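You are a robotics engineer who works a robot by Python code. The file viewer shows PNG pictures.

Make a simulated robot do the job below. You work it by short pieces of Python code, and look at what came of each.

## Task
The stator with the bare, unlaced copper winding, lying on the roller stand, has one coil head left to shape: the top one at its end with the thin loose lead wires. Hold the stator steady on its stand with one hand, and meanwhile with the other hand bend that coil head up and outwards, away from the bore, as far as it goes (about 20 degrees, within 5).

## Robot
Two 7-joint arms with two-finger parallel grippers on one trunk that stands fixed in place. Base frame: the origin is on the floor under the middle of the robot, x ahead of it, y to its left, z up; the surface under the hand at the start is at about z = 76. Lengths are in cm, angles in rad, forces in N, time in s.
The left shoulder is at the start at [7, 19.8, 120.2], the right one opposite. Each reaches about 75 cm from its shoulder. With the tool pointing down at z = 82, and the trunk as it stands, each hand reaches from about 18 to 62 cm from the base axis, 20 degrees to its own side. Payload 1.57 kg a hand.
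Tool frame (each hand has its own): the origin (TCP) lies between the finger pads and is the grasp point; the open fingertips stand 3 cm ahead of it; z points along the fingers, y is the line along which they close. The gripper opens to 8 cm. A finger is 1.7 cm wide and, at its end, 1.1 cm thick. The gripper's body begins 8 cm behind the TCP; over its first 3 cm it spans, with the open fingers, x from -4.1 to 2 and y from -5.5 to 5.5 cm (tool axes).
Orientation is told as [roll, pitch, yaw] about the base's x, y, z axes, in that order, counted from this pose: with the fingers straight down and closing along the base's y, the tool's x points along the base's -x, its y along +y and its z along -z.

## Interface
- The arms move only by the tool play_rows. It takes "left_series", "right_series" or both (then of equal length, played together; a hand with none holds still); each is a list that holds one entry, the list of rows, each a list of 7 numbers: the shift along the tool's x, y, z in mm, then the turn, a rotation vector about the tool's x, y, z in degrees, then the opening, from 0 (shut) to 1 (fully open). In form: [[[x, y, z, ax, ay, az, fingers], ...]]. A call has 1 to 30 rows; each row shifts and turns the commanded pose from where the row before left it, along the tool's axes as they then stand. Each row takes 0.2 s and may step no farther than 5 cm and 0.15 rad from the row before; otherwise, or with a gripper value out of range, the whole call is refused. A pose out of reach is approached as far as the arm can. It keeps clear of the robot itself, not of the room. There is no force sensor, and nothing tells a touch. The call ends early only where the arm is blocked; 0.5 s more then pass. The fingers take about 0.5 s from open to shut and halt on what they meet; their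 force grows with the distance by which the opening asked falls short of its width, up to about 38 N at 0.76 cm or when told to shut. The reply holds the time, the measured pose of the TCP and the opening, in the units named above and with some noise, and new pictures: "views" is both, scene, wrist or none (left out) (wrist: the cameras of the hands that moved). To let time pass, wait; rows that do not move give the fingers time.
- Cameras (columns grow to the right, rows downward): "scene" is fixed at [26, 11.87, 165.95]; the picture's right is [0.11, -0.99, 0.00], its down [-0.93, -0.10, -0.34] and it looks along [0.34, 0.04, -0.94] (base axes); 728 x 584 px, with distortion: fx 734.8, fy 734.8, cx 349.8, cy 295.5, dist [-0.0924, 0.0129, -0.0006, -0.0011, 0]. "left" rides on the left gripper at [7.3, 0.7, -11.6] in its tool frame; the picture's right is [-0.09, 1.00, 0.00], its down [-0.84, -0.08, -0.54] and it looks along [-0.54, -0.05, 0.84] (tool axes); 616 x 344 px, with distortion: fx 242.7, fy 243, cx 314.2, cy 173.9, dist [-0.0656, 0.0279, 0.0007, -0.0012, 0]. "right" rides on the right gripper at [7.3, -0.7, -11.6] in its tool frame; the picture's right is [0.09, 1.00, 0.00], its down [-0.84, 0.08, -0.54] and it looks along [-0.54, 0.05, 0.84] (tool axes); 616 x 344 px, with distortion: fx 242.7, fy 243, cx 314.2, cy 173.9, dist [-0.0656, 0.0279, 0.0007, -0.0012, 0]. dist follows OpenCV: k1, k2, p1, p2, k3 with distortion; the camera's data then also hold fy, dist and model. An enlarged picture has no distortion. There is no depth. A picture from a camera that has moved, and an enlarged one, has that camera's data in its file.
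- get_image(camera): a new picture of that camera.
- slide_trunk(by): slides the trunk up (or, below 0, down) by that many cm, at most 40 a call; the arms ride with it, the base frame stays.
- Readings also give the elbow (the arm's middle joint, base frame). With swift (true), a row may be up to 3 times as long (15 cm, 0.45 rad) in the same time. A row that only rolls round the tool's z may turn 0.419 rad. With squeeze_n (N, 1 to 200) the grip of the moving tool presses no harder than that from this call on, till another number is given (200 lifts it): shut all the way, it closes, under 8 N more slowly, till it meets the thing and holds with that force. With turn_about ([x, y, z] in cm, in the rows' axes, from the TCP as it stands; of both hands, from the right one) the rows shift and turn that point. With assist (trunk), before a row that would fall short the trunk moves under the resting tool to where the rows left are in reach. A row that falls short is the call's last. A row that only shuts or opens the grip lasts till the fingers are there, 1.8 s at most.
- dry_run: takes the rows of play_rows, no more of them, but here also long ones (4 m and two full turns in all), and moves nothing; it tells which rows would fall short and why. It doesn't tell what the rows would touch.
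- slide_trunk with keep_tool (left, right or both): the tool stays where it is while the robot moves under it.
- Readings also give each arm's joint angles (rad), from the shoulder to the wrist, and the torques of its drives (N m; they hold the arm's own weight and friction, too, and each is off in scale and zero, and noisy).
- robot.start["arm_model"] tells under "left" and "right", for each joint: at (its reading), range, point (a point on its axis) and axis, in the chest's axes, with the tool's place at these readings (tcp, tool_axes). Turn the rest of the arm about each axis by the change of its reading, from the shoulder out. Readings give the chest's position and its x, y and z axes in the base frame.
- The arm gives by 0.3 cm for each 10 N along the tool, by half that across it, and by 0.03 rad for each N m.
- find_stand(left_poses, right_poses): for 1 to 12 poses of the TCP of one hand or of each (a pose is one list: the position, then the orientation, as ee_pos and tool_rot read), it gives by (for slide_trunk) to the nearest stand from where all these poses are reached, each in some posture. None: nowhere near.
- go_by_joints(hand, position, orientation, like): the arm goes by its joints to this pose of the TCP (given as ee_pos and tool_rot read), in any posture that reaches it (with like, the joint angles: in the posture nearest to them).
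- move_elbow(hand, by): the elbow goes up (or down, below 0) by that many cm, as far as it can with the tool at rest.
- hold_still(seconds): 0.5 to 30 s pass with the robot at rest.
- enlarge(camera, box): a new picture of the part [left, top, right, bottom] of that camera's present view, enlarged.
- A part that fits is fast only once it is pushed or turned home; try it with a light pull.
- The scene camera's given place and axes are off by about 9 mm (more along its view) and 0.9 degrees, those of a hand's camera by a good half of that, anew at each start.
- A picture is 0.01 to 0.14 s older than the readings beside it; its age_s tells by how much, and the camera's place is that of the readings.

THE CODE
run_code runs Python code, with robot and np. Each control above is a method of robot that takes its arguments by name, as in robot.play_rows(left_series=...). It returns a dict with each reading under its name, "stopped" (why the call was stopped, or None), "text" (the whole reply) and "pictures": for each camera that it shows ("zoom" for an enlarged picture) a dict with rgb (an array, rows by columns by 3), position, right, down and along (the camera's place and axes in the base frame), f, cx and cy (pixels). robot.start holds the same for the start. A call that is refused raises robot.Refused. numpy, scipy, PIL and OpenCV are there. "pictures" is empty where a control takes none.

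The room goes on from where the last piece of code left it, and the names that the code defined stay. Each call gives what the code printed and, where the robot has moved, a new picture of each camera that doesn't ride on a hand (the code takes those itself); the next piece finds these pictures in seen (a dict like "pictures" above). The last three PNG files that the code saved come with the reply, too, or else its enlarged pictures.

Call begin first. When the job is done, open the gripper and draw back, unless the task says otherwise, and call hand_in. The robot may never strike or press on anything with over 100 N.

Request:
begin()

```text
The code runs in /workdir/runs/start0.
time_s: 0.0
left_ee_pos: [36.24, 33.6, 114.05]
left_tool_rot: [-0.001, 0.001, -0.001]
left_opening: 8.0
left_joint angles: [0.098, 1.878, 0.33, 2.124, 2.065, -1.752, 0.637]
left_joint torques: [5.48, 5.95, 5.14, -2.63, -0.78, 0.01, 0.02]
left_elbow: [8.74, 43.54, 128.67]
right_ee_pos: [44.92, -2.84, 108.33]
right_tool_rot: [0.0, 0.001, 0.0]
right_opening: 7.98
right_joint angles: [1.923, 0.456, -1.644, 1.778, 1.897, -1.587, 1.312]
right_joint torques: [9.73, 0.67, 7.53, -2.76, -0.6, -0.05, 0.12]
right_elbow: [29.26, -28.37, 128.27]
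trunk travel left (down, up): [-77.5, 16.5]
chest position: [0.42, 0.1, 120.07]
chest axes: [[1.0, -0.0002, -0.0023], [0.0002, 1.0, -0.001], [0.0023, 0.001, 1.0]]
at 0 s; pictures: scene
```

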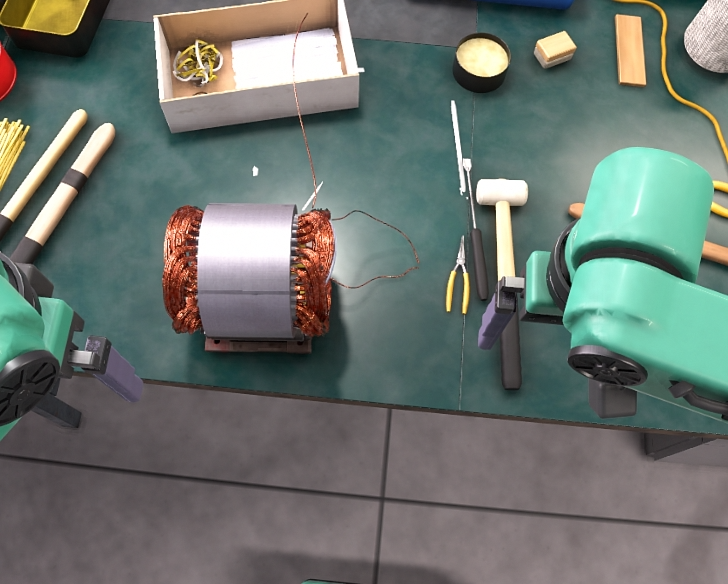

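```python
from PIL import Image
import json
print(robot.start.keys())
print(robot.start['arm_model'])
r=robot.enlarge(camera='scene',box=[140,150,440,390])
print(r['text'])
Image.fromarray(r['pictures']['zoom']['rgb']).save('z.png')
for c in ['left','right']:
    r=robot.get_image(camera=c)
    print(r['text'])
    print({k:v for k,v in r['pictures'][c].items() if k!='rgb'})
    Image.fromarray(r['pictures'][c]['rgb']).save(c+'.png')
print({k:v for k,v in robot.start['pictures']['scene'].items() if k!='rgb'})
```

```text
dict_keys(['stopped', 'text', 'time_s', 'left_ee_pos', 'left_tool_rot', 'left_opening', 'left_joint angles', 'left_joint torques', 'left_elbow', 'right_ee_pos', 'right_tool_rot', 'right_opening', 'right_joint angles', 'right_joint torques', 'right_elbow', 'trunk travel left (down, up)', 'chest position', 'chest axes', 'pictures', 'arm_model'])
{'left': {'at': [0.09826, 1.8785, 0.32987, 2.12389, 2.06455, -1.75249, 0.63635], 'range': [[-1.15192, 2.96706], [-0.40143, 2.56563], [-2.56563, 2.56563], [0.03491, 2.51327], [-2.86234, 2.86234], [-2.00713, 2.00713], [-3.00197, 3.00197]], 'point': [[6.72, 13.23, 0.06], [6.72, 19.72, 0.07], [6.5, 26.86, 2.33], [8.49, 43.25, 8.73], [16.96, 40.02, 11.71], [35.7, 33.31, 15.28], [35.73, 33.32, 9.78]], 'axis': [[0.0, -1.0, -0.001], [0.9949, -0.0001, 0.1004], [0.0304, -0.9527, -0.3023], [0.4128, 0.2874, -0.8643], [-0.7906, 0.5843, -0.1833], [-0.5939, -0.8045, -0.0029], [-0.0038, -0.0008, 1.0]], 'slides': [False, False, False, False, False, False, False], 'tcp': [35.78, 33.33, -5.72], 'tool_axes': [[-1.0, -0.0004, -0.0038], [-0.0004, 1.0, 0.0008], [0.0038, 0.0008, -1.0]]}, 'right': {'at': [1.92405, 0.45605, -1.6441, 1.77832, 1.89647, -1.5872, 1.31336], 'range': [[-1.15192, 2.96706], [-0.40143, 2.56563], [-2.56563, 2.56563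], [0.03491, 2.51327], [-2.86234, 2.86234], [-2.00713, 2.00713], [-3.00197, 3.00197]], 'point': [[6.72, -13.47, 0.03], [6.72, -19.95, 0.03], [13.03, -23.26, 2.37], [28.97, -28.48, 8.06], [33.83, -20.34, 9.13], [44.31, -3.05, 9.52], [44.33, -3.04, 4.02]], 'axis': [[0.0, -1.0, -0.001], [0.3481, 0.0009, -0.9374], [0.8416, -0.4407, 0.3121], [-0.317, 0.0648, 0.9462], [0.2544, 0.9669, 0.019], [0.9671, -0.2545, 0.0033], [0.0038, 0.0018, -1.0]], 'slides': [False, False, False, False, False, False, False], 'tcp': [44.39, -3.02, -11.48], 'tool_axes': [[-1.0, -0.0001, -0.0038], [-0.0001, 1.0, 0.0018], [0.0038, 0.0018, -1.0]]}}
2.40 times; it has an f, cx and cy of its own
taken
{'position': array([ 29.  ,  34.09, 125.57]), 'right': array([ 9.200e-02,  9.958e-01, -8.000e-04]), 'down': array([ 0.837 , -0.0769,  0.5416]), 'along': array([ 0.5393, -0.0505, -0.8406]), 'f': 242.7, 'cx': 314.2, 'cy': 173.9, 'fy': 243.0, 'dist': array([-0.0656,  0.0279,  0.0007, -0.0012,  0.    ]), 'model': 'radial', 'age_s': 0.028}
taken
{'position': array([ 37.51,  -3.63, 120.05]), 'right': array([-9.120e-02,  9.959e-01, -6.000e-04]), 'down': array([0.8379, 0.0771, 0.5403]), 'along': array([ 0.5382,  0.0488, -0.8415]), 'f': 242.7, 'cx': 314.2, 'cy': 173.9, 'fy': 243.0, 'dist': array([-0.0656,  0.0279,  0.0007, -0.0012,  0.    ]), 'model': 'radial', 'age_s': 0.024}
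{'position': array([ 26.  ,  11.87, 165.95]), 'right': array([ 0.1095, -0.994 ,  0.    ]), 'down': array([-0.9333, -0.1028, -0.3441]), 'along': array([ 0.342 ,  0.0377, -0.9389]), 'f': 734.8, 'cx': 349.8, 'cy': 295.5, 'fy': 734.8, 'dist': array([-0.0924,  0.0129, -0.0006, -0.0011,  0.    ]), 'model': 'radial', 'age_s': 0.038}
at 0 s; pictures: z.png, left.png, right.png
```

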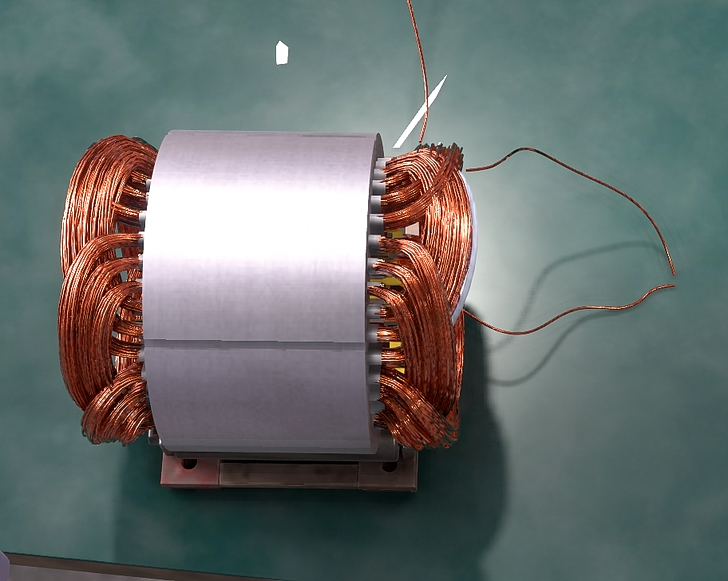

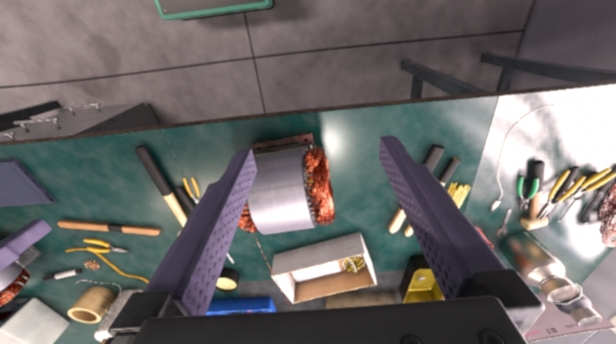

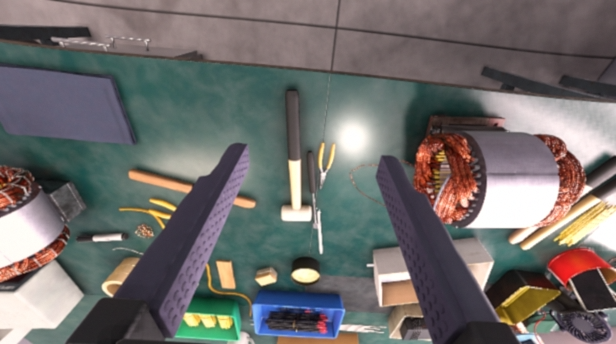

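```python
import cv2
from scipy.spatial.transform import Rotation as Rot
R0=np.diag([-1.,1,-1])
def rotm(rpy): return Rot.from_euler('xyz',rpy).as_matrix()@R0
def rpy_of(R): return Rot.from_matrix(R@R0.T).as_euler('xyz')
def meta(p): return {k:v for k,v in p.items() if k!='rgb'}
def ray(p,u,v):
    f=p['f']; fy=p.get('fy',f)
    if p.get('dist') is not None:
        K=np.array([[f,0,p['cx']],[0,fy,p['cy']],[0,0,1]])
        x,y=cv2.undistortPoints(np.array([[[u,v]]],float),K,np.array(p['dist']))[0,0]
    else: x,y=(u-p['cx'])/f,(v-p['cy'])/fy
    d=np.array(p['along'])+x*np.array(p['right'])+y*np.array(p['down'])
    return np.array(p['position'],float),d/np.linalg.norm(d)
def onplane(p,u,v,val,ax=2):
    o,d=ray(p,u,v); return o+d*(val-o[ax])/d[ax]
def proj(p,X):
    X=np.atleast_2d(X)-np.array(p['position'])
    c=np.stack([X@np.array(p['right']),X@np.array(p['down']),X@np.array(p['along'])],1)
    f=p['f']; fy=p.get('fy',f)
    K=np.array([[f,0,p['cx']],[0,fy,p['cy']],[0,0,1]])
    d=np.array(p['dist']) if p.get('dist') is not None else np.zeros(5)
    return cv2.projectPoints(c,np.zeros(3),np.zeros(3),K,d)[0][:,0]
def tri(*obs):
    A=np.zeros((3,3));b=np.zeros(3);rs=[]
    for p,u,v in obs:
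        o,d=ray(p,u,v);M=np.eye(3)-np.outer(d,d);A+=M;b+=M@o;rs.append((o,M))
    X=np.linalg.solve(A,b)
    return X,[round(float(np.linalg.norm(M@(X-o))),2) for o,M in rs]
P={}
def zoom(cam,box,name):
    r=robot.enlarge(camera=cam,box=box);p=r['pictures']['zoom'];P[name]=p
    Image.fromarray(p['rgb']).save(name+'.png');return p
def shot(cam,name,s=2):
    p=robot.get_image(camera=cam)['pictures'][cam];P[name]=p
    im=Image.fromarray(p['rgb']);im.resize((im.width*s,im.height*s),Image.BICUBIC).save(name+'.png');return p
zoom('scene',[260,190,380,350],'s0')
zoom('right',[390,100,600,250],'r0')
zoom('left',[220,120,360,250],'l0')
S=robot.start['pictures']['scene']
for uv in [(205,205),(295,205),(203,335),(293,338),(207,350),(312,353),(143,380),(728,432)]:
    print(uv,[onplane(S,*uv,z).round(1) for z in (76,86,94)])
for n in ['s0','r0','l0']: print(meta(P[n]),P[n]['rgb'].shape)
```

```text
(205, 205) [array([69.7, 36.7, 76. ]), array([64.9, 33.9, 86. ]), array([61. , 31.7, 94. ])]
(295, 205) [array([71. , 24.4, 76. ]), array([66., 23., 86.]), array([62. , 21.9, 94. ])]
(203, 335) [array([51.3, 33.6, 76. ]), array([48.5, 31.2, 86. ]), array([46.3, 29.3, 94. ])]
(293, 338) [array([52.2, 22.1, 76. ]), array([49.3, 20.9, 86. ]), array([47., 20., 94.])]
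(207, 350) [array([49.4, 32.7, 76. ]), array([46.8, 30.4, 86. ]), array([44.7, 28.6, 94. ])]
(312, 353) [array([50.5, 19.4, 76. ]), array([47.8, 18.6, 86. ]), array([45.6, 17.9, 94. ])]
(143, 380) [array([44.6, 40.1, 76. ]), array([42.6, 37. , 86. ]), array([40.9, 34.5, 94. ])]
(728, 432) [array([ 45.8, -33.7,  76. ]), array([ 43.6, -28.7,  86. ]), array([ 41.8, -24.6,  94. ])]
{'position': array([ 26.  ,  11.87, 165.95]), 'right': array([ 0.1095, -0.994 ,  0.    ]), 'down': array([-0.9333, -0.1028, -0.3441]), 'along': array([ 0.342 ,  0.0377, -0.9389]), 'f': 2662.9, 'cx': 472.3, 'cy': 383.3, 'age_s': 0.038} (581, 728, 3)
{'position': array([ 37.51,  -3.63, 120.05]), 'right': array([-9.120e-02,  9.959e-01, -6.000e-04]), 'down': array([0.8379, 0.0771, 0.5403]), 'along': array([ 0.5382,  0.0488, -0.8415]), 'f': 540.8, 'cx': -106.9, 'cy': 171.4, 'age_s': 0.024} (346, 616, 3)
{'position': array([ 29.  ,  34.09, 125.57]), 'right': array([ 9.200e-02,  9.958e-01, -8.000e-04]), 'down': array([ 0.837 , -0.0769,  0.5416]), 'along': array([ 0.5393, -0.0505, -0.8406]), 'f': 639.5, 'cx': 372.8, 'cy': 143.5, 'age_s': 0.028} (346, 616, 3)
at 0 s; pictures: s0.png, r0.png, l0.png
```

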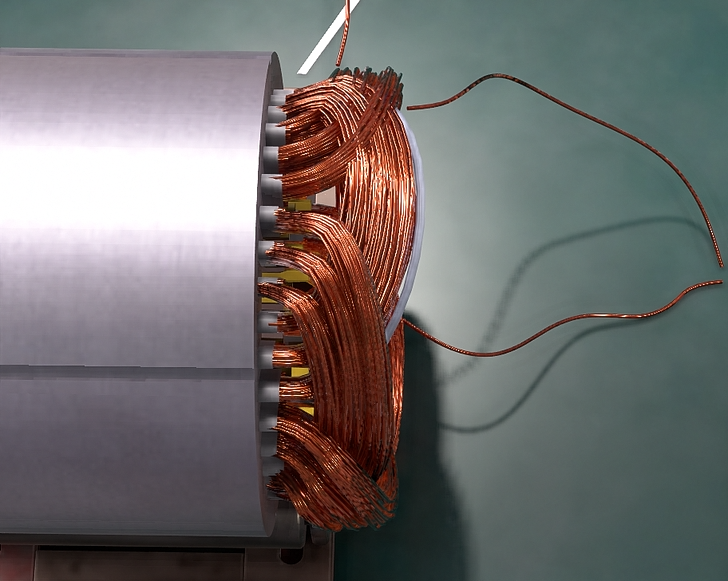

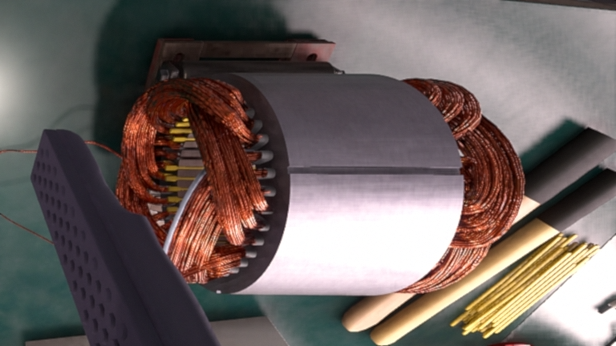

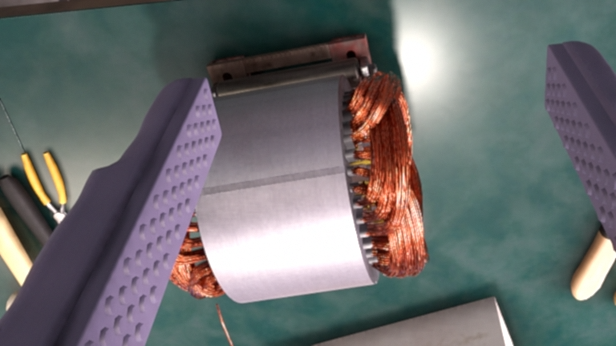

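```python
ST={}
def upd(r):
    for k,v in r.items():
        if k not in('pictures','text'): ST[k]=v
    return r
upd(robot.start)
def pose(h): return np.array(ST[h+'_ee_pos'],float),rotm(ST[h+'_tool_rot'])
GR={'left':1.0,'right':1.0}
def mkrows(p0,Ra,p1,Rb,g,step=3.0,ast=0.12,n=None):
    rv=Rot.from_matrix(Ra.T@Rb).as_rotvec()
    if n is None: n=max(1,int(np.ceil(max(np.linalg.norm(p1-p0)/step,np.linalg.norm(rv)/ast))))
    rows=[];R=Ra.copy();dR=Rot.from_rotvec(rv/n).as_matrix()
    for i in range(n):
        d=R.T@(p1-p0)/n*10
        rows.append([*map(float,d),*map(float,np.degrees(rv/n)),float(g)]);R=R@dR
    return rows
def status(h):
    print(h,'t',ST['time_s'],'pos',ST[h+'_ee_pos'],'rot',ST[h+'_tool_rot'],'open',ST[h+'_opening'],'elb',ST[h+'_elbow'],'\n  q',ST[h+'_joint angles'],'tau',ST[h+'_joint torques'],'stopped',ST['stopped'])
def move(h,p1,Rb=None,g=None,step=3.0,ast=0.12,dry=False,**kw):
    p0,Ra=pose(h)
    if Rb is None: Rb=Ra
    if g is None: g=GR[h]
    rows=mkrows(p0,Ra,np.array(p1,float),Rb,g,step,ast)
    if dry:
        r=robot.dry_run(**{h+'_series':[rows[:30]]});print(len(rows),r['text']);return r
    GR[h]=g
    for i in range(0,len(rows),30):
        r=upd(robot.play_rows(**{h+'_series':[rows[i:i+30]]},views='none',**kw))
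        if r['stopped']: print(r['text']);break
    status(h);return r
def frame(z,xh):
    z=np.array(z,float);z/=np.linalg.norm(z);x=np.array(xh,float);x-=z*(x@z);x/=np.linalg.norm(x)
    return np.stack([x,np.cross(z,x),z],1)
A=np.array([-0.11,0.994,0]);A/=np.linalg.norm(A)   # along the axis, from lead end to far end
U=np.array([0,0,1.]);B=np.cross(A,U)
print(tri((P['s0'],254,372),(P['r0'],289,170)))
t=np.radians(45)
Rv=frame(A*np.sin(t)-U*np.cos(t),-A)
print(rpy_of(Rv))
move('right',[56,2,95],Rv,dry=True)
Rv2=frame(A*np.sin(t)-U*np.cos(t),A)
move('right',[56,2,95],Rv2,dry=True)
```

```text
(array([52.29939759, 21.12716978, 93.19433907]), [0.14, 0.14])
[ 0.         -0.78539816  1.68101185]
16 every row is in reach
14 every row is in reach
at 0 s; pictures: scene
```

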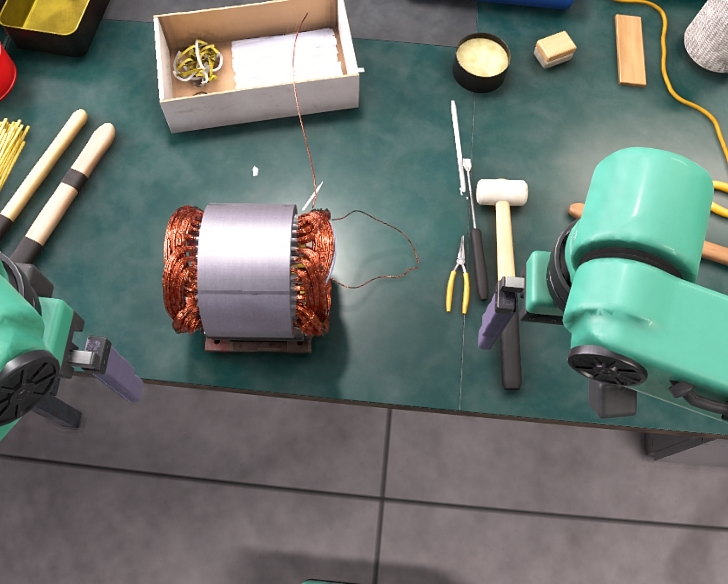

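```python
move('right',[57,0,99],Rv)
p=shot('right','r1');print(meta(p))
```

```text
right t 4.2 pos [56.92, -0.09, 99.25] rot [0.0, -0.789, 1.681] open 7.98 elb [30.88, -26.39, 115.89] 
  q [1.365, 0.37, -1.283, 1.045, 1.995, -1.271, -1.127] tau [12.23, 0.39, 6.4, 2.16, 0.01, 0.26, 0.12] stopped None
{'position': array([ 59.04, -13.31, 102.23]), 'right': array([-0.9828, -0.1742, -0.062 ]), 'down': array([-0.0965,  0.1978,  0.9755]), 'along': array([-0.1575,  0.9646, -0.2112]), 'f': 242.7, 'cx': 314.2, 'cy': 173.9, 'fy': 243.0, 'dist': array([-0.0656,  0.0279,  0.0007, -0.0012,  0.    ]), 'model': 'radial', 'age_s': 0.032}
at 4 s; pictures: scene, r1.png
```

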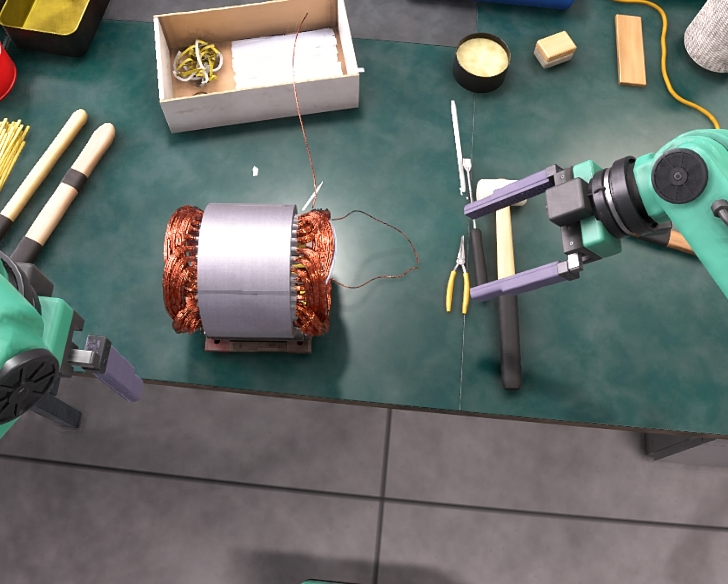

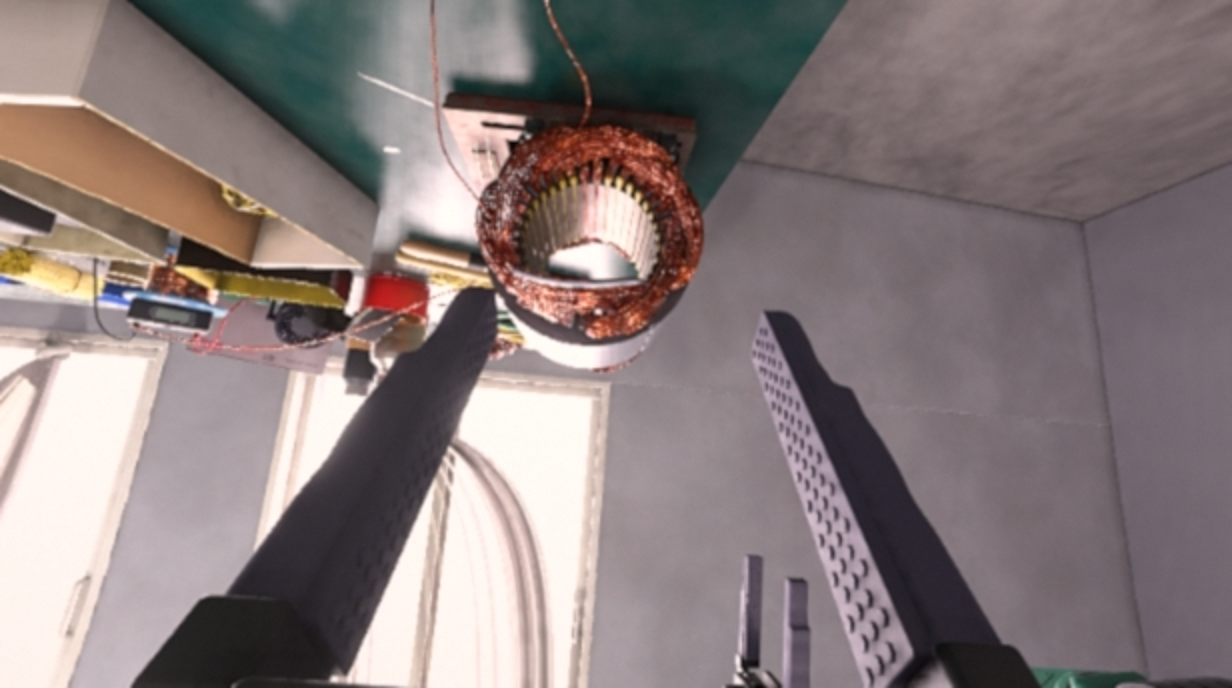

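```python
def showrot(name,k=2):
    Image.fromarray(np.rot90(P[name]['rgb'],k)).save(name+'.png')
p=zoom('right',[205,40,385,190],'r1z');
im=Image.fromarray(np.rot90(p['rgb'],2));im.resize((im.width*2,im.height*2),Image.BICUBIC).save('r1z.png')
print(meta(p))
```

```text
{'position': array([ 59.04, -13.31, 102.23]), 'right': array([-0.9828, -0.1742, -0.062 ]), 'down': array([-0.0965,  0.1978,  0.9755]), 'along': array([-0.1575,  0.9646, -0.2112]), 'f': 547.1, 'cx': 352.3, 'cy': 309.8, 'age_s': 0.032}
at 4 s; pictures: r1z.png
```

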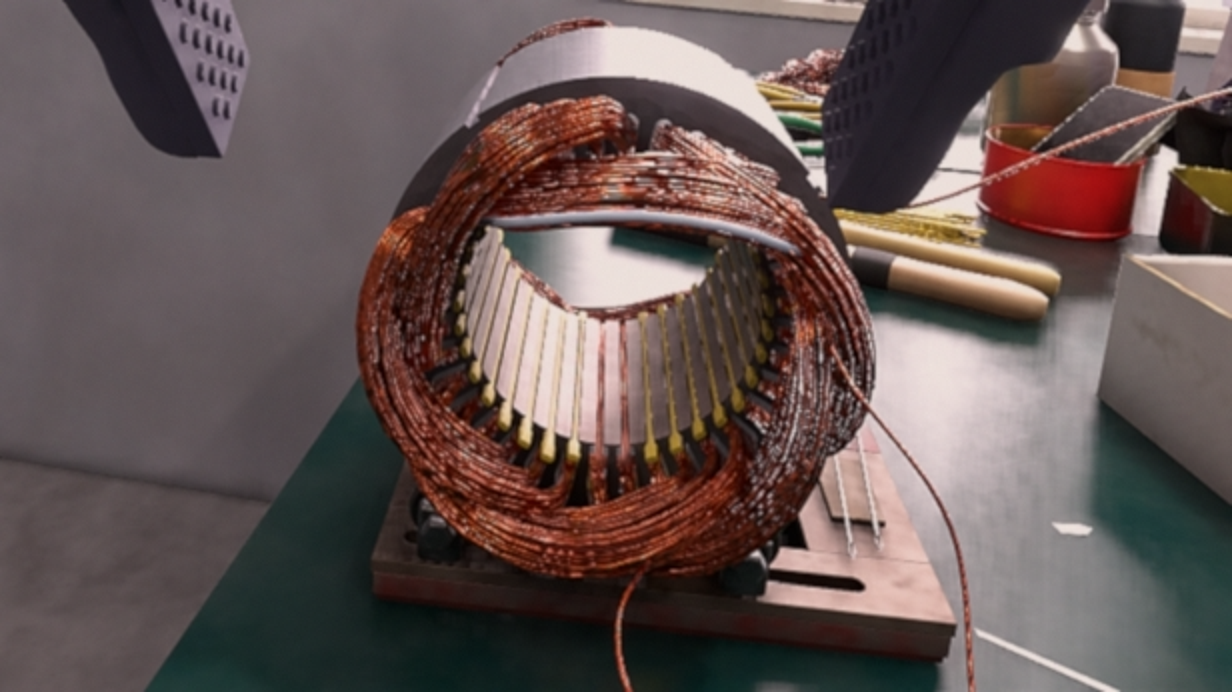

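```python
def ur(u,v,s=2,W=616,H=346): return (W-1-(u+.5)/s+.5, H-1-(v+.5)/s+.5)
print('lead1 start',tri((P['s0'],408,108),(P['r1z'],*ur(835,350))))
print('lead2 start',tri((P['s0'],404,320),(P['r1z'],*ur(640,570))))
print('groove',tri((P['s0'],254,372),(P['r0'],289,170),(P['r1z'],*ur(470,122))))
print('groove far',tri((P['s0'],0,369),(P['r1z'],*ur(500,65))),tri((S,202,292),(P['r0'],462,172),(P['r1z'],*ur(500,65))))
print('strip end',tri((P['s0'],398,110),(P['r1z'],*ur(797,250))))
move('right',[57,-2,94],frame(A*np.sin(1.0)-U*np.cos(1.0),-A))
shot('right','r2')
p=zoom('right',[220,60,400,220],'r2z');
im=Image.fromarray(np.rot90(p['rgb'],2));im.resize((im.width*2,im.height*2),Image.BICUBIC).save('r2z.png')
```

```text
lead1 start (array([63.74350346, 18.13172745, 87.77663513]), [0.02, 0.02])
lead2 start (array([59.02419148, 17.82095507, 79.80266204]), [0.41, 0.41])
groove (array([52.09466682, 21.03455637, 93.08145072]), [0.16, 0.37, 0.49])
groove far (array([51.28065192, 28.46932203, 93.27088773]), [0.12, 0.12]) (array([51.11992779, 30.46997499, 93.2564163 ]), [0.09, 0.57, 0.55])
strip end (array([62.27040836, 18.20358654, 90.71358266]), [0.07, 0.07])
right t 5.2 pos [56.9, -1.96, 93.81] rot [-0.012, -0.996, 1.694] open 7.98 elb [30.35, -25.13, 112.59] 
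  q [1.206, 0.307, -1.133, 0.761, 2.089, -1.318, -1.461] tau [13.39, -0.42, 4.42, 2.63, 0.2, 0.14, 0.13] stopped None
at 5 s; pictures: scene, r2.png, r2z.png
```

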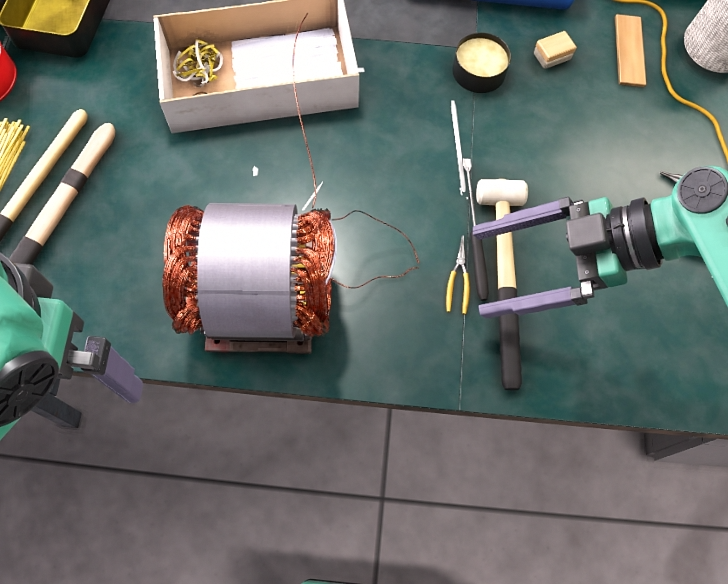

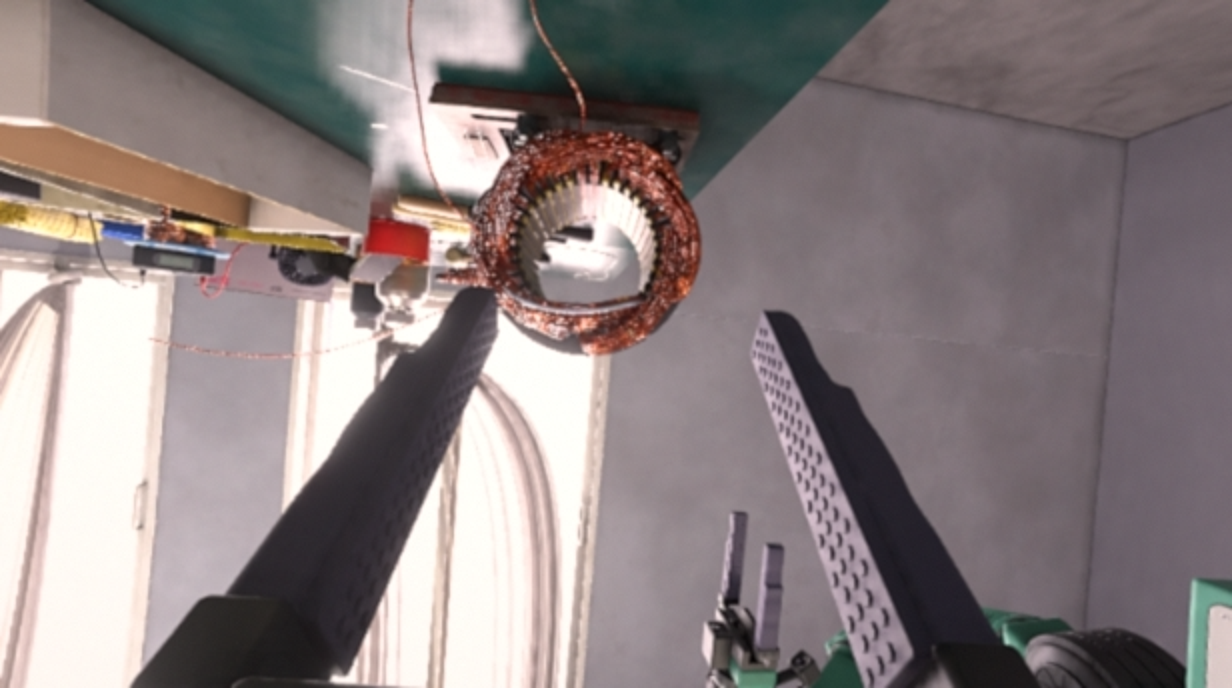

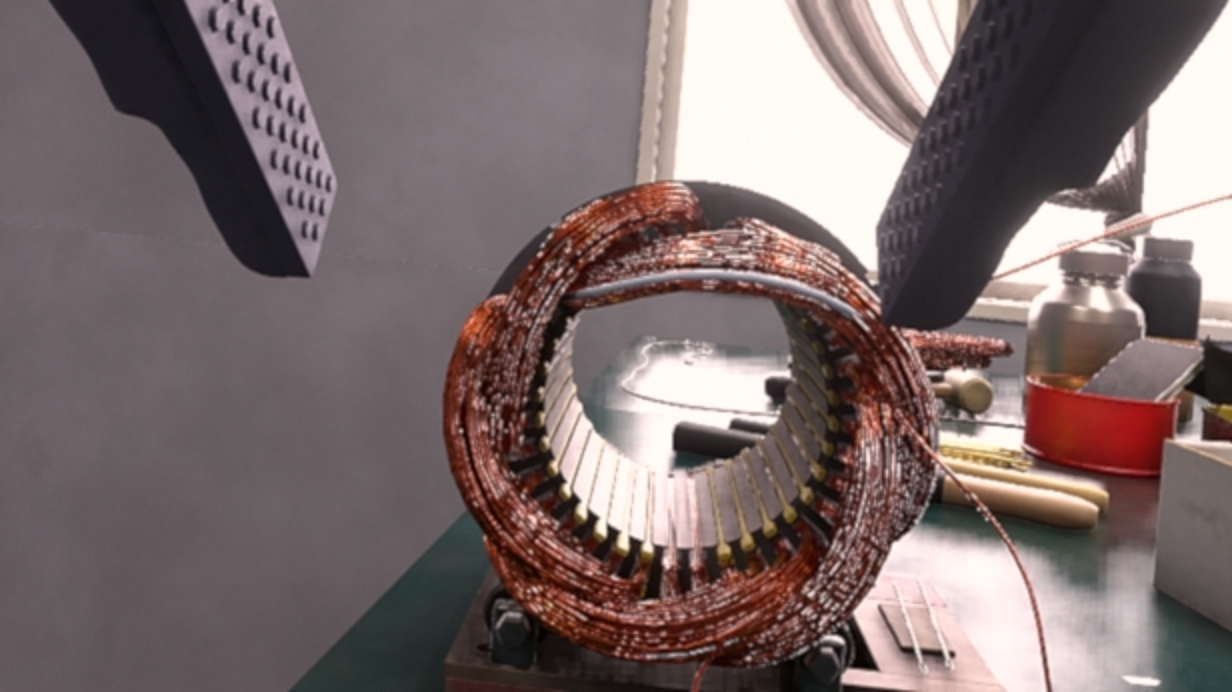

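```python
def zr(cam,box,name,k=2,s=2):
    p=zoom(cam,box,name)
    im=Image.fromarray(np.rot90(p['rgb'],k));im.resize((im.width*s,im.height*s),Image.BICUBIC).save(name+'.png');return p
Rv3=frame(A*np.sin(1.0)-U*np.cos(1.0),-A)
move('right',[57.5,9,91.5],Rv3)
shot('right','r3')
zr('right',[200,40,420,230],'r3z')
zr('right',[230,120,390,210],'r3zz')
```

```text
right t 6.6 pos [57.15, 4.88, 92.52] rot [0.002, -0.998, 1.681] open 7.98 elb [30.92, -16.82, 112.64] 
  q [1.166, -0.052, -0.644, 0.429, 1.564, -1.384, -1.51] tau [13.16, -1.37, 2.14, 5.69, 0.27, -0.02, 0.11] stopped None
at 7 s; pictures: scene, r3.png, r3z.png, r3zz.png
```

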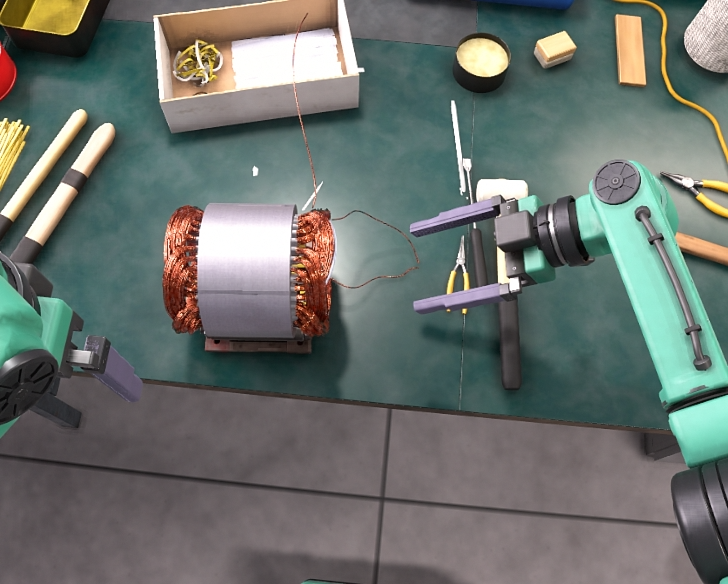

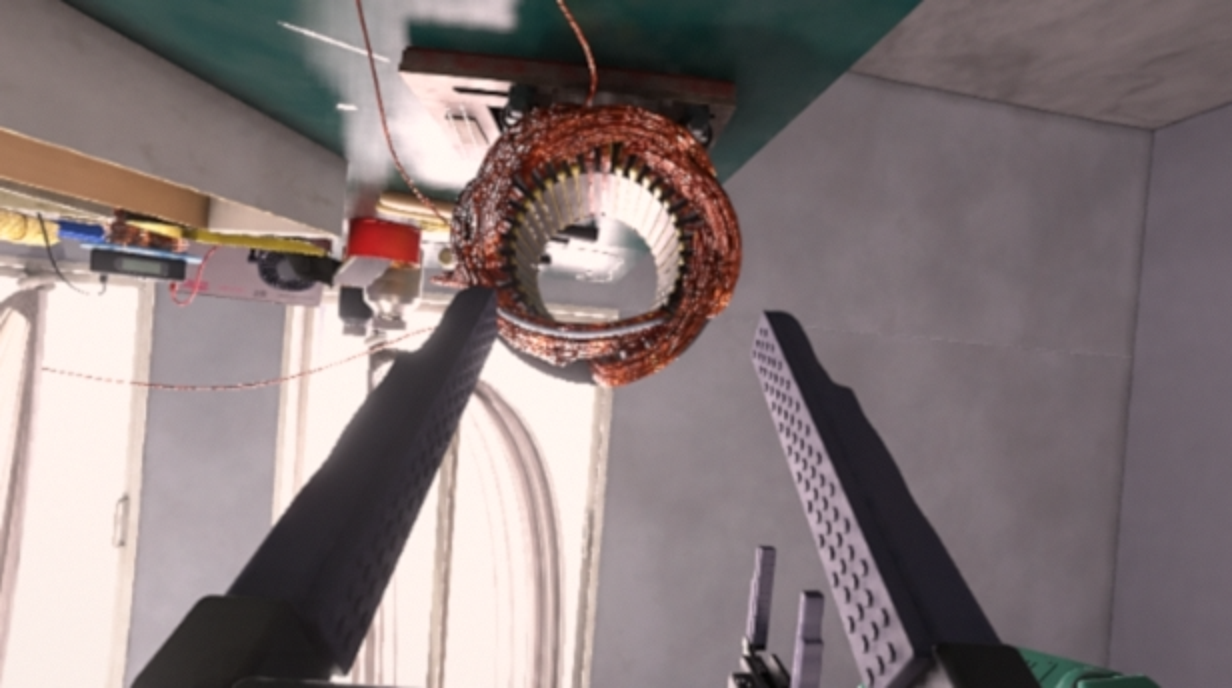

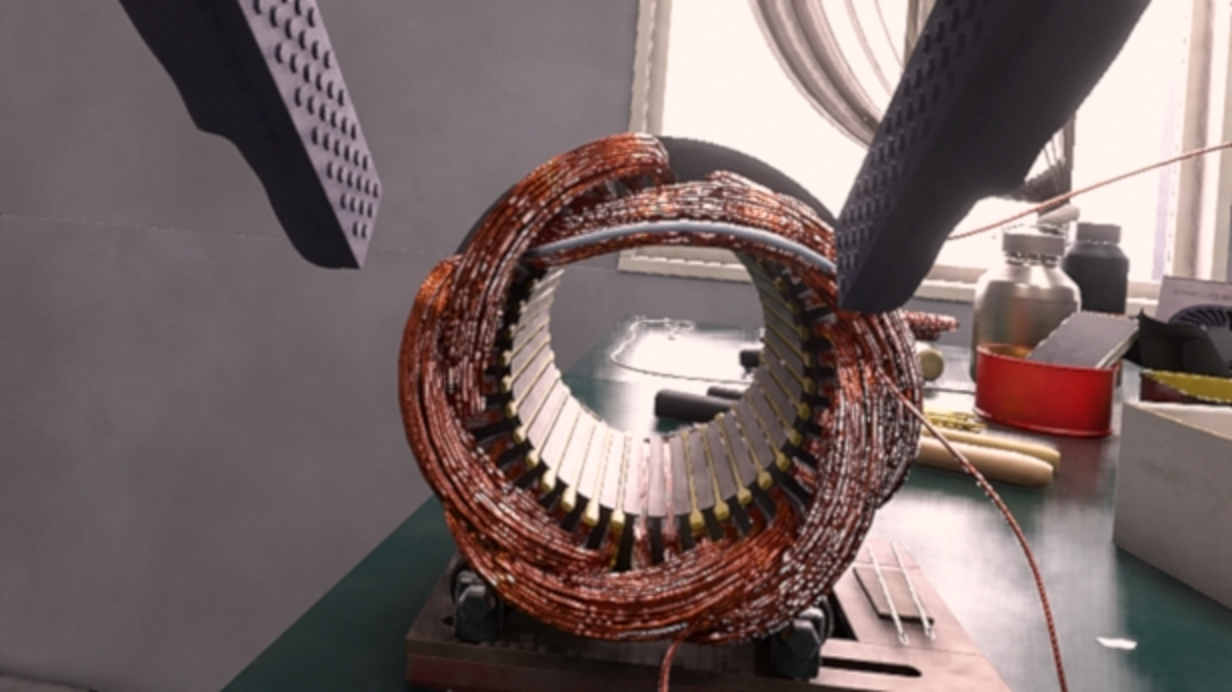

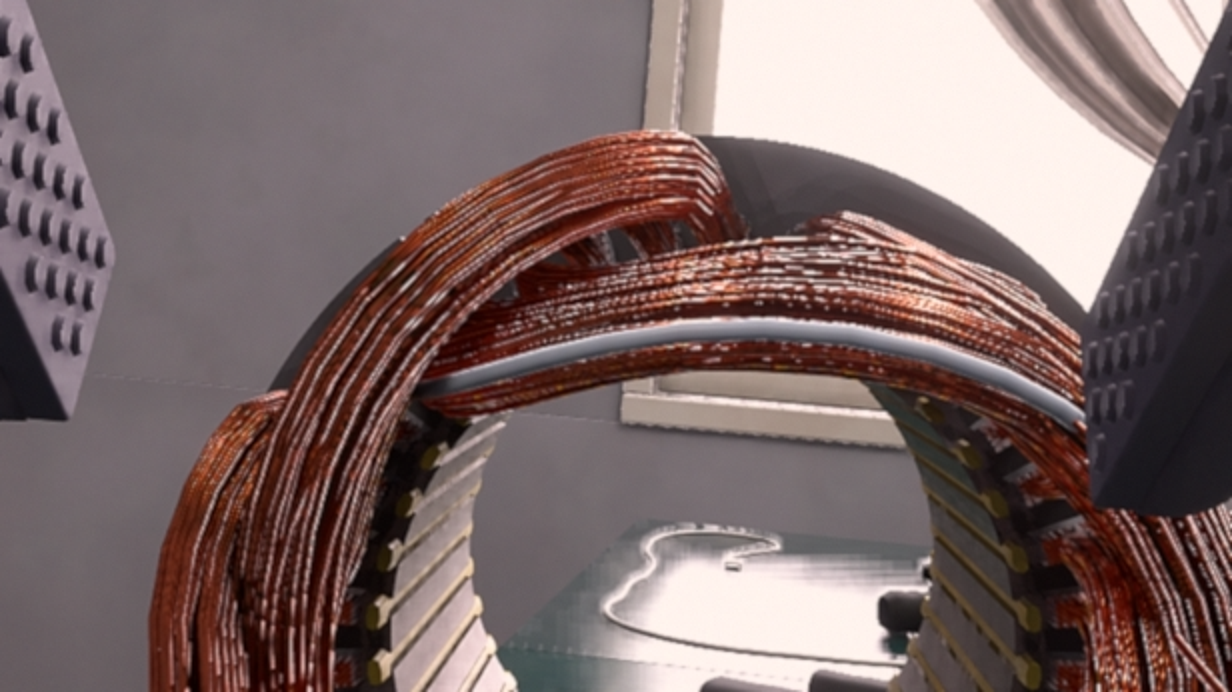

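```python
from scipy.optimize import least_squares
obs={ 'out':[('r1z',[ur(*q) for q in [(470,122),(520,92),(600,78),(680,88),(740,118),(800,170),(400,205)]]),
 ('r2z',[ur(*q) for q in [(500,278),(540,235),(700,181),(760,191),(820,222),(860,265)]]),
 ('r3zz',[ur(*q) for q in [(272,388),(330,310),(385,252),(720,136),(820,146),(920,185),(1000,238),(1075,305)]]),
 ('r0',[(289,170),(283,130),(268,95),(283,215),(262,260)]),
 ('s0',[(260,150),(255,280),(254,372),(257,460)])],
 'bore':[('r3z',[ur(*q) for q in [(512,380),(525,430),(560,480),(600,505),(650,515),(700,510),(750,482),(790,435),(805,380),(797,320)]])],
 'borefar':[('r3z',[ur(*q) for q in [(550,320),(560,380),(600,420),(660,437),(720,418),(760,365),(763,300)]])],
 'outfar':[('r0',[(462,172),(455,130),(432,95),(457,220),(435,262)]),('r1z',[ur(*q) for q in [(500,65),(560,35),(620,27),(690,42),(740,75)]])]}
def circ(c,a,r,n=720,off=0):
    b=np.cross(a,U);t=np.linspace(0,2*np.pi,n)
    return c+off*a+r*(np.outer(np.cos(t),b)+np.outer(np.sin(t),U))
def res(x):
    c=x[:3];a=np.array([-np.sin(x[3]),np.cos(x[3]),0]);out=[]
    for k,(r,off) in dict(out=(x[4],0),bore=(x[5],0),borefar=(x[5],x[6]),outfar=(x[4],x[6])).items():
        for n,pts in obs[k]:
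            uv=proj(P[n],circ(c,a,r,2000,off));dist=np.linalg.norm(c-P[n]['position'])
            for q in pts:
                d=np.linalg.norm(uv-q,axis=1);i=min(d.argmin(),1998);t=uv[i+1]-uv[i];t/=np.linalg.norm(t)
                e=np.array(q)-uv[i];out.append((e[0]*t[1]-e[1]*t[0])*dist/P[n]['f']*(0.3 if n=='s0' else 1))
    return np.array(out)
f=least_squares(res,[57.3,21.5,86.8,.11,8,4.9,9.6]);print(f.x.round(3),np.abs(f.fun).max(),f.fun.std())
C=f.x[:3];A=np.array([-np.sin(f.x[3]),np.cos(f.x[3]),0]);B=np.cross(A,U);RO,RB,L=f.x[4:]
def loc(X): X=np.array(X)-C;return np.array([X@B,-X@A,X@U]).round(2)
def wor(b,o,u): return C+b*B-o*A+u*U
# the white strip: scene points, matched to the curve in r3zz
strip3=[ur(*q) for q in [(440,388),(500,368),(560,350),(620,338),(680,329),(760,326),(840,330),(900,343),(960,365),(1020,392),(1075,418)]]
def dens(pts,n=20):
    pts=np.array(pts,float);return np.concatenate([np.linspace(pts[i],pts[i+1],n,endpoint=False) for i in range(len(pts)-1)])
for q in [(401,115),(414,150),(420,200),(416,250),(405,295),(390,335)]:
    best=min(((sum(tri((P['s0'],*q),(P['r3zz'],*w))[1]),tuple(w)) for w in dens(strip3)))
    X=tri((P['s0'],*q),(P['r3zz'],*best[1]))[0];print(q,X.round(2),loc(X),best[0])
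print(r if False else '')
```

```text
[5.6854e+01 2.1283e+01 8.6821e+01 8.1000e-02 7.9430e+00 5.1720e+00
 1.0362e+01] 0.4423833913560795 0.10732453579593042
(401, 115) [61.86 18.05 91.1 ] [4.73 3.63 4.27] 0.0
(414, 150) [60.47 17.47 91.62] [3.29 4.09 4.8 ] 0.0
(420, 200) [58.66 17.07 91.95] [1.46 4.35 5.13] 0.02
(416, 250) [57.06 17.   91.84] [-0.14  4.28  5.02] 0.02
(405, 295) [55.7  17.18 91.56] [-1.48  3.99  4.74] 0.02
(390, 335) [54.5  17.5  91.19] [-2.65  3.58  4.37] 0.0
at 7 s; pictures: none, as the robot has not moved
```

```python
for yaw in (10,20,30):
  for pitch in (0,10):
    y=np.radians(yaw);pt=np.radians(pitch)
    z=(A*np.cos(y)+B*np.sin(y))*np.cos(pt)-U*np.sin(pt)
    R=frame(z,U)
    rp=[[*wor(1,5,3),*rpy_of(R)],[*wor(1,5,5.5),*rpy_of(R)],[*(wor(1,5,3)-8*z),*rpy_of(R)]]
    RL=frame([0.15,-0.15,-1],-B)
    lp=[[*wor(0,-3,10),*rpy_of(RL)]]
    r=robot.find_stand(left_poses=np.array(lp).tolist(),right_poses=np.array(rp).tolist());print(yaw,pitch,r['text'])
```

```text
solution.py:74: UserWarning: Gimbal lock detected. Setting third angle to zero since it is not possible to uniquely determine all angles.
10 0 by: None
10 10 by: None
20 0 by: -20.0
20 10 by: -10.0
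30 0 by: -10.0
30 10 by: -10.0
at 7 s; pictures: scene
```

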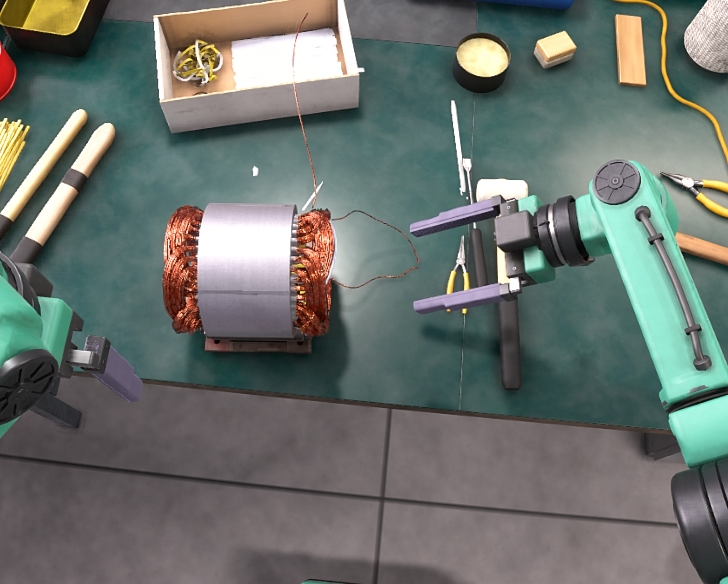

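```python
l1=[ur(*q) for q in [(880,372),(930,428),(990,490),(1015,525),(1030,560),(1048,630),(1060,690)]]
for q in [(408,108),(450,98),(495,76),(570,110),(650,152),(700,200)]:
    best=min(((sum(tri((P['s0'],*q),(P['r3z'],*w))[1]),tuple(w)) for w in dens(l1)))
    X=tri((P['s0'],*q),(P['r3z'],*best[1]))[0];print(q,X.round(2),loc(X),best[0])
POSE3=pose('right');Q3=ST['right_joint angles']
move('right',[52,-3,100],Rv3)
r=upd(robot.slide_trunk(by=-12,keep_tool='both'));print(r['text'])
```

```text
(408, 108) [63.78 18.11 87.9 ] [6.65 3.72 1.08] 0.24
(450, 98) [64.34 16.83 87.52] [7.1  5.05 0.7 ] 0.0
(495, 76) [68.44 15.74 81.27] [11.1   6.46 -5.55] 0.0
(570, 110) [64.34 12.89 87.55] [6.78 8.97 0.73] 0.0
(650, 152) [62.46 10.2  89.23] [ 4.69 11.5   2.41] 0.26
(700, 200) [61.62  8.43 89.28] [ 3.7  13.2   2.46] 1.46
right t 8.3 pos [52.14, -3.17, 99.77] rot [0.002, -0.998, 1.679] open 7.98 elb [25.8, -28.78, 105.87] 
  q [0.812, 0.426, -0.529, 1.456, 1.642, -1.524, -1.031] tau [11.2, 0.31, 4.91, 5.08, 0.25, 0.22, 0.03] stopped None
time_s: 10.7
left_ee_pos: [36.3, 33.49, 114.35]
left_tool_rot: [-0.001, 0.002, -0.001]
left_opening: 8.0
left_joint angles: [-0.005, 2.183, 0.59, 1.744, 2.327, -1.922, 0.506]
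left_joint torques: [5.87, 5.04, 3.92, -3.13, -0.81, 0.09, 0.05]
left_elbow: [9.47, 39.32, 123.69]
right_ee_pos: [52.1, -3.21, 100.02]
right_tool_rot: [0.001, -0.998, 1.681]
right_opening: 7.98
right_joint angles: [1.04, 0.435, -0.492, 1.504, 1.744, -1.637, -0.792]
right_joint torques: [10.76, 0.44, 5.16, 4.11, 0.11, 0.47, 0.06]
right_elbow: [28.16, -29.24, 98.5]
trunk travel left (down, up): [-65.5, 28.5]
chest position: [0.26, 0.05, 108.03]
chest axes: [[1.0, 0.0, -0.0026], [0.0, 1.0, -0.0006], [0.0026, 0.0006, 1.0]]
at 11 s; pictures: scene
```

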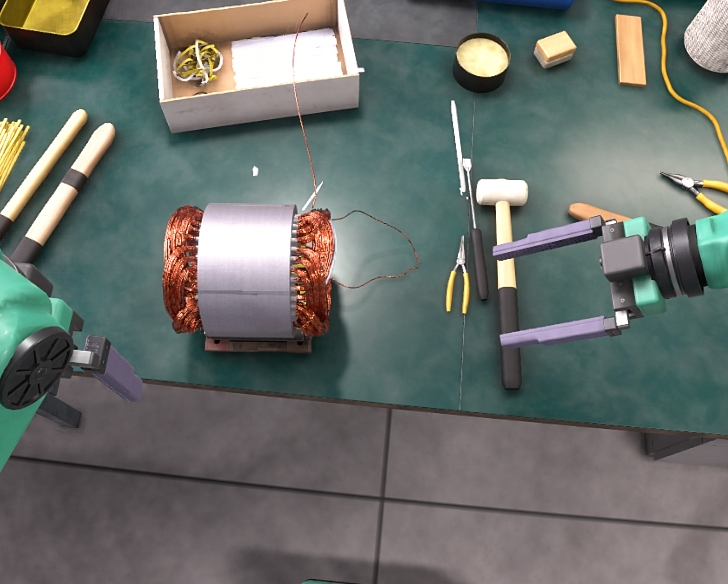

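```python
import warnings;warnings.filterwarnings('ignore')
def RR(yaw,pitch):
    y=np.radians(yaw);pt=np.radians(pitch)
    return frame((A*np.cos(y)+B*np.sin(y))*np.cos(pt)-U*np.sin(pt),U)
RW=RR(25,4)
p0,Ra=pose('right')
Rroll=Ra@Rot.from_rotvec([0,0,np.pi]).as_matrix()
rowsroll=[[0,0,0,0,0,18.0,1.0]]*10
tip=wor(1.3,2.6,3.2); pin=tip-3*RW[:,2]; ppre=pin-10*RW[:,2]+[0,0,4]
rows=rowsroll+mkrows(p0,Rroll,ppre,RW,1)+mkrows(ppre,RW,pin-5*RW[:,2],RW,1)+mkrows(pin-5*RW[:,2],RW,pin,RW,1)+mkrows(pin,RW,pin+3*U,RW,1)
print(len(rows),pin,ppre);print(robot.dry_run(right_series=[rows])['text'])
RL=frame(-U,A)
p0,Ra=pose('left')
pl=wor(0,-3.2,16)
rows=mkrows(p0,Ra,pl,RL,1)+mkrows(pl,RL,wor(0,-3.2,9),RL,1)
print(len(rows),pl);print(robot.dry_run(left_series=[rows])['text'])
```

```text
22 [57.31948789 15.99085921 90.23014927] [53.84939726  6.63821924 94.927714  ]
every row is in reach
16 [ 56.5952154   24.47236412 102.82087985]
left hand would fall short: row 13 (row 13: joint 1, 2 at its end (1 is at the shoulder); short by 0.7 cm and 0.035 rad; another posture of the arm reaches the last pose; with assist the robot looks for a place from which the rows are in reach)
at 11 s; pictures: scene
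```

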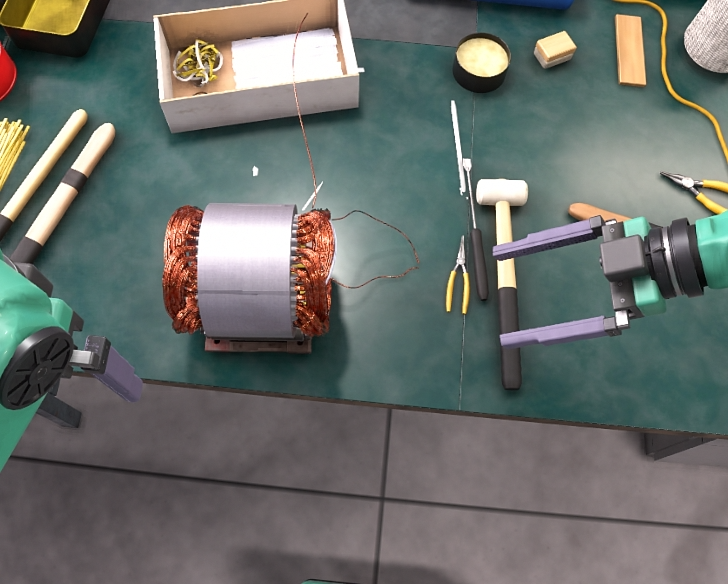

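```python
AM=robot.start['arm_model']
def fk(h,q):
    m=AM[h];R=np.eye(3);t=np.zeros(3);pts=[];axs=[]
    for i in range(7):
        a=np.array(m['axis'][i]);a/=np.linalg.norm(a);p=np.array(m['point'][i])
        pts.append(R@p+t);axs.append(R@a)
        Ri=Rot.from_rotvec(a*(q[i]-m['at'][i])).as_matrix()
        t=t+R@(p-Ri@p);R=R@Ri
    Cx=np.array(ST['chest axes']).T;cp=np.array(ST['chest position'])
    return Cx@(R@np.array(m['tcp'])+t)+cp,Cx@R@np.array(m['tool_axes']).T,np.array(pts)@Cx.T+cp,np.array(axs)@Cx.T
def ik(h,p,R,q0,w=0.02):
    rg=np.array(AM[h]['range'])
    def e(q):
        a,b,_,_=fk(h,q);return np.r_[a-p,20*Rot.from_matrix(b@R.T).as_rotvec(),w*(q-q0)]
    f=least_squares(e,np.clip(q0,rg[:,0]+.06,rg[:,1]-.06),bounds=(rg[:,0]+.05,rg[:,1]-.05));return f.x,np.linalg.norm(f.fun[:6])
print(fk('left',ST['left_joint angles'])[0],ST['left_ee_pos'])
for tilt in (0,8):
  RLt=frame(-U+np.tan(np.radians(tilt))*B,A)
  for q0 in ([1.92,.456,-1.64,1.78,1.9,-1.59,0],[1.5,1.,-1.,1.,2,-1.5,0],[2.2,.3,-2.,1.,1.5,-1.5,0],[1.8,.3,-1.2,1.,1.5,-1.5,0]):
    for u in (16,9.5):
        q,e=ik('left',wor(0,-3.2,u),RLt,np.array(q0));print(tilt,u,q.round(2),round(e,2),fk('left',q)[2][3].round(1))
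```

```text
[ 35.97936204  33.41386295 114.30864817] [36.3, 33.49, 114.35]
0 16 [ 1.94  0.53 -1.66  1.02  1.79 -1.82 -0.99] 0.0 [ 28.4  30.1 116.1]
0 9.5 [ 1.85  0.63 -1.71  1.19  1.77 -1.68 -0.93] 0.0 [ 28.1  32.2 113.7]
0 16 [ 1.8   0.53 -1.38  1.03  1.58 -1.93 -0.98] 0.0 [ 29.2  30.1 113.7]
0 9.5 [ 1.66  0.63 -1.39  1.19  1.55 -1.81 -0.92] 0.0 [ 28.7  32.2 110.5]
0 16 [ 2.01  0.52 -1.79  1.01  1.89 -1.77 -1.01] 0.0 [ 28.1  29.9 117.2]
0 9.5 [ 1.93  0.61 -1.86  1.18  1.87 -1.62 -0.95] 0.0 [ 27.9  31.8 115.2]
0 16 [ 1.78  0.53 -1.34  1.03  1.55 -1.95 -0.98] 0.0 [ 29.3  30.1 113.3]
0 9.5 [ 1.65  0.63 -1.38  1.19  1.54 -1.82 -0.92] 0.0 [ 28.7  32.2 110.4]
8 16 [ 1.97  0.69 -1.68  1.3   1.74 -1.69 -0.88] 0.0 [ 26.4  33.5 116. ]
8 9.5 [ 1.88  0.76 -1.74  1.43  1.69 -1.55 -0.83] 0.0 [ 26.1  35.  113.8]
8 16 [ 1.76  0.68 -1.34  1.31  1.53 -1.84 -0.87] 0.0 [ 27.6  33.4 112.6]
8 9.5 [ 1.63  0.76 -1.37  1.43  1.48 -1.71 -0.83] 0.0 [ 26.9  35.  109.7]
8 16 [ 2.08  0.67 -1.85  1.3   1.85 -1.61 -0.9 ] 0.0 [ 25.9  33.1 117.8]
8 9.5 [ 2.01  0.73 -1.93  1.43  1.8  -1.46 -0.85] 0.0 [ 25.8  34.5 115.8]
8 16 [ 1.75  0.68 -1.34  1.31  1.52 -1.84 -0.87] 0.0 [ 27.6  33.4 112.5]
8 9.5 [ 1.64  0.76 -1.39  1.43  1.49 -1.7  -0.83] 0.0 [ 26.9  35.  109.9]
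at 11 s; pictures: none, as the robot has not moved
```

```python
pl=np.array([47,31,110.])
q,e=ik('left',pl,RL,np.array([2.0,.55,-1.8,1.2,1.87,-1.7,-.95]));print(q.round(2),e)
r=upd(robot.go_by_joints(hand='left',position=pl.tolist(),orientation=rpy_of(RL).tolist(),like=q.tolist()));status('left')
r=upd(robot.play_rows(right_series=[rowsroll],views='none'));status('right')
move('left',wor(0,-3.2,17),RL,dry=True)
```

```text
[ 2.3   0.9  -1.81  1.44  1.97 -1.96 -0.93] 1.661551337443788e-05
left t 15.6 pos [47.09, 30.92, 109.96] rot [-0.003, -0.005, -1.492] open 8.0 elb [20.17, 37.78, 119.39] 
  q [2.297, 0.92, -1.803, 1.463, 1.979, -1.96, -0.916] tau [10.64, -3.59, 4.99, -1.94, -0.72, 0.0, 0.02] stopped None
right t 18.1 pos [52.12, -3.18, 99.83] rot [-0.015, 1.005, -1.474] open 7.98 elb [28.17, -31.43, 101.11] 
  q [1.129, 0.543, -0.665, 1.487, 1.892, -1.52, 2.318] tau [11.2, 0.49, 6.08, 3.93, 0.06, 0.4, 0.05] stopped None
5 every row is in reach
at 18 s; pictures: scene
```

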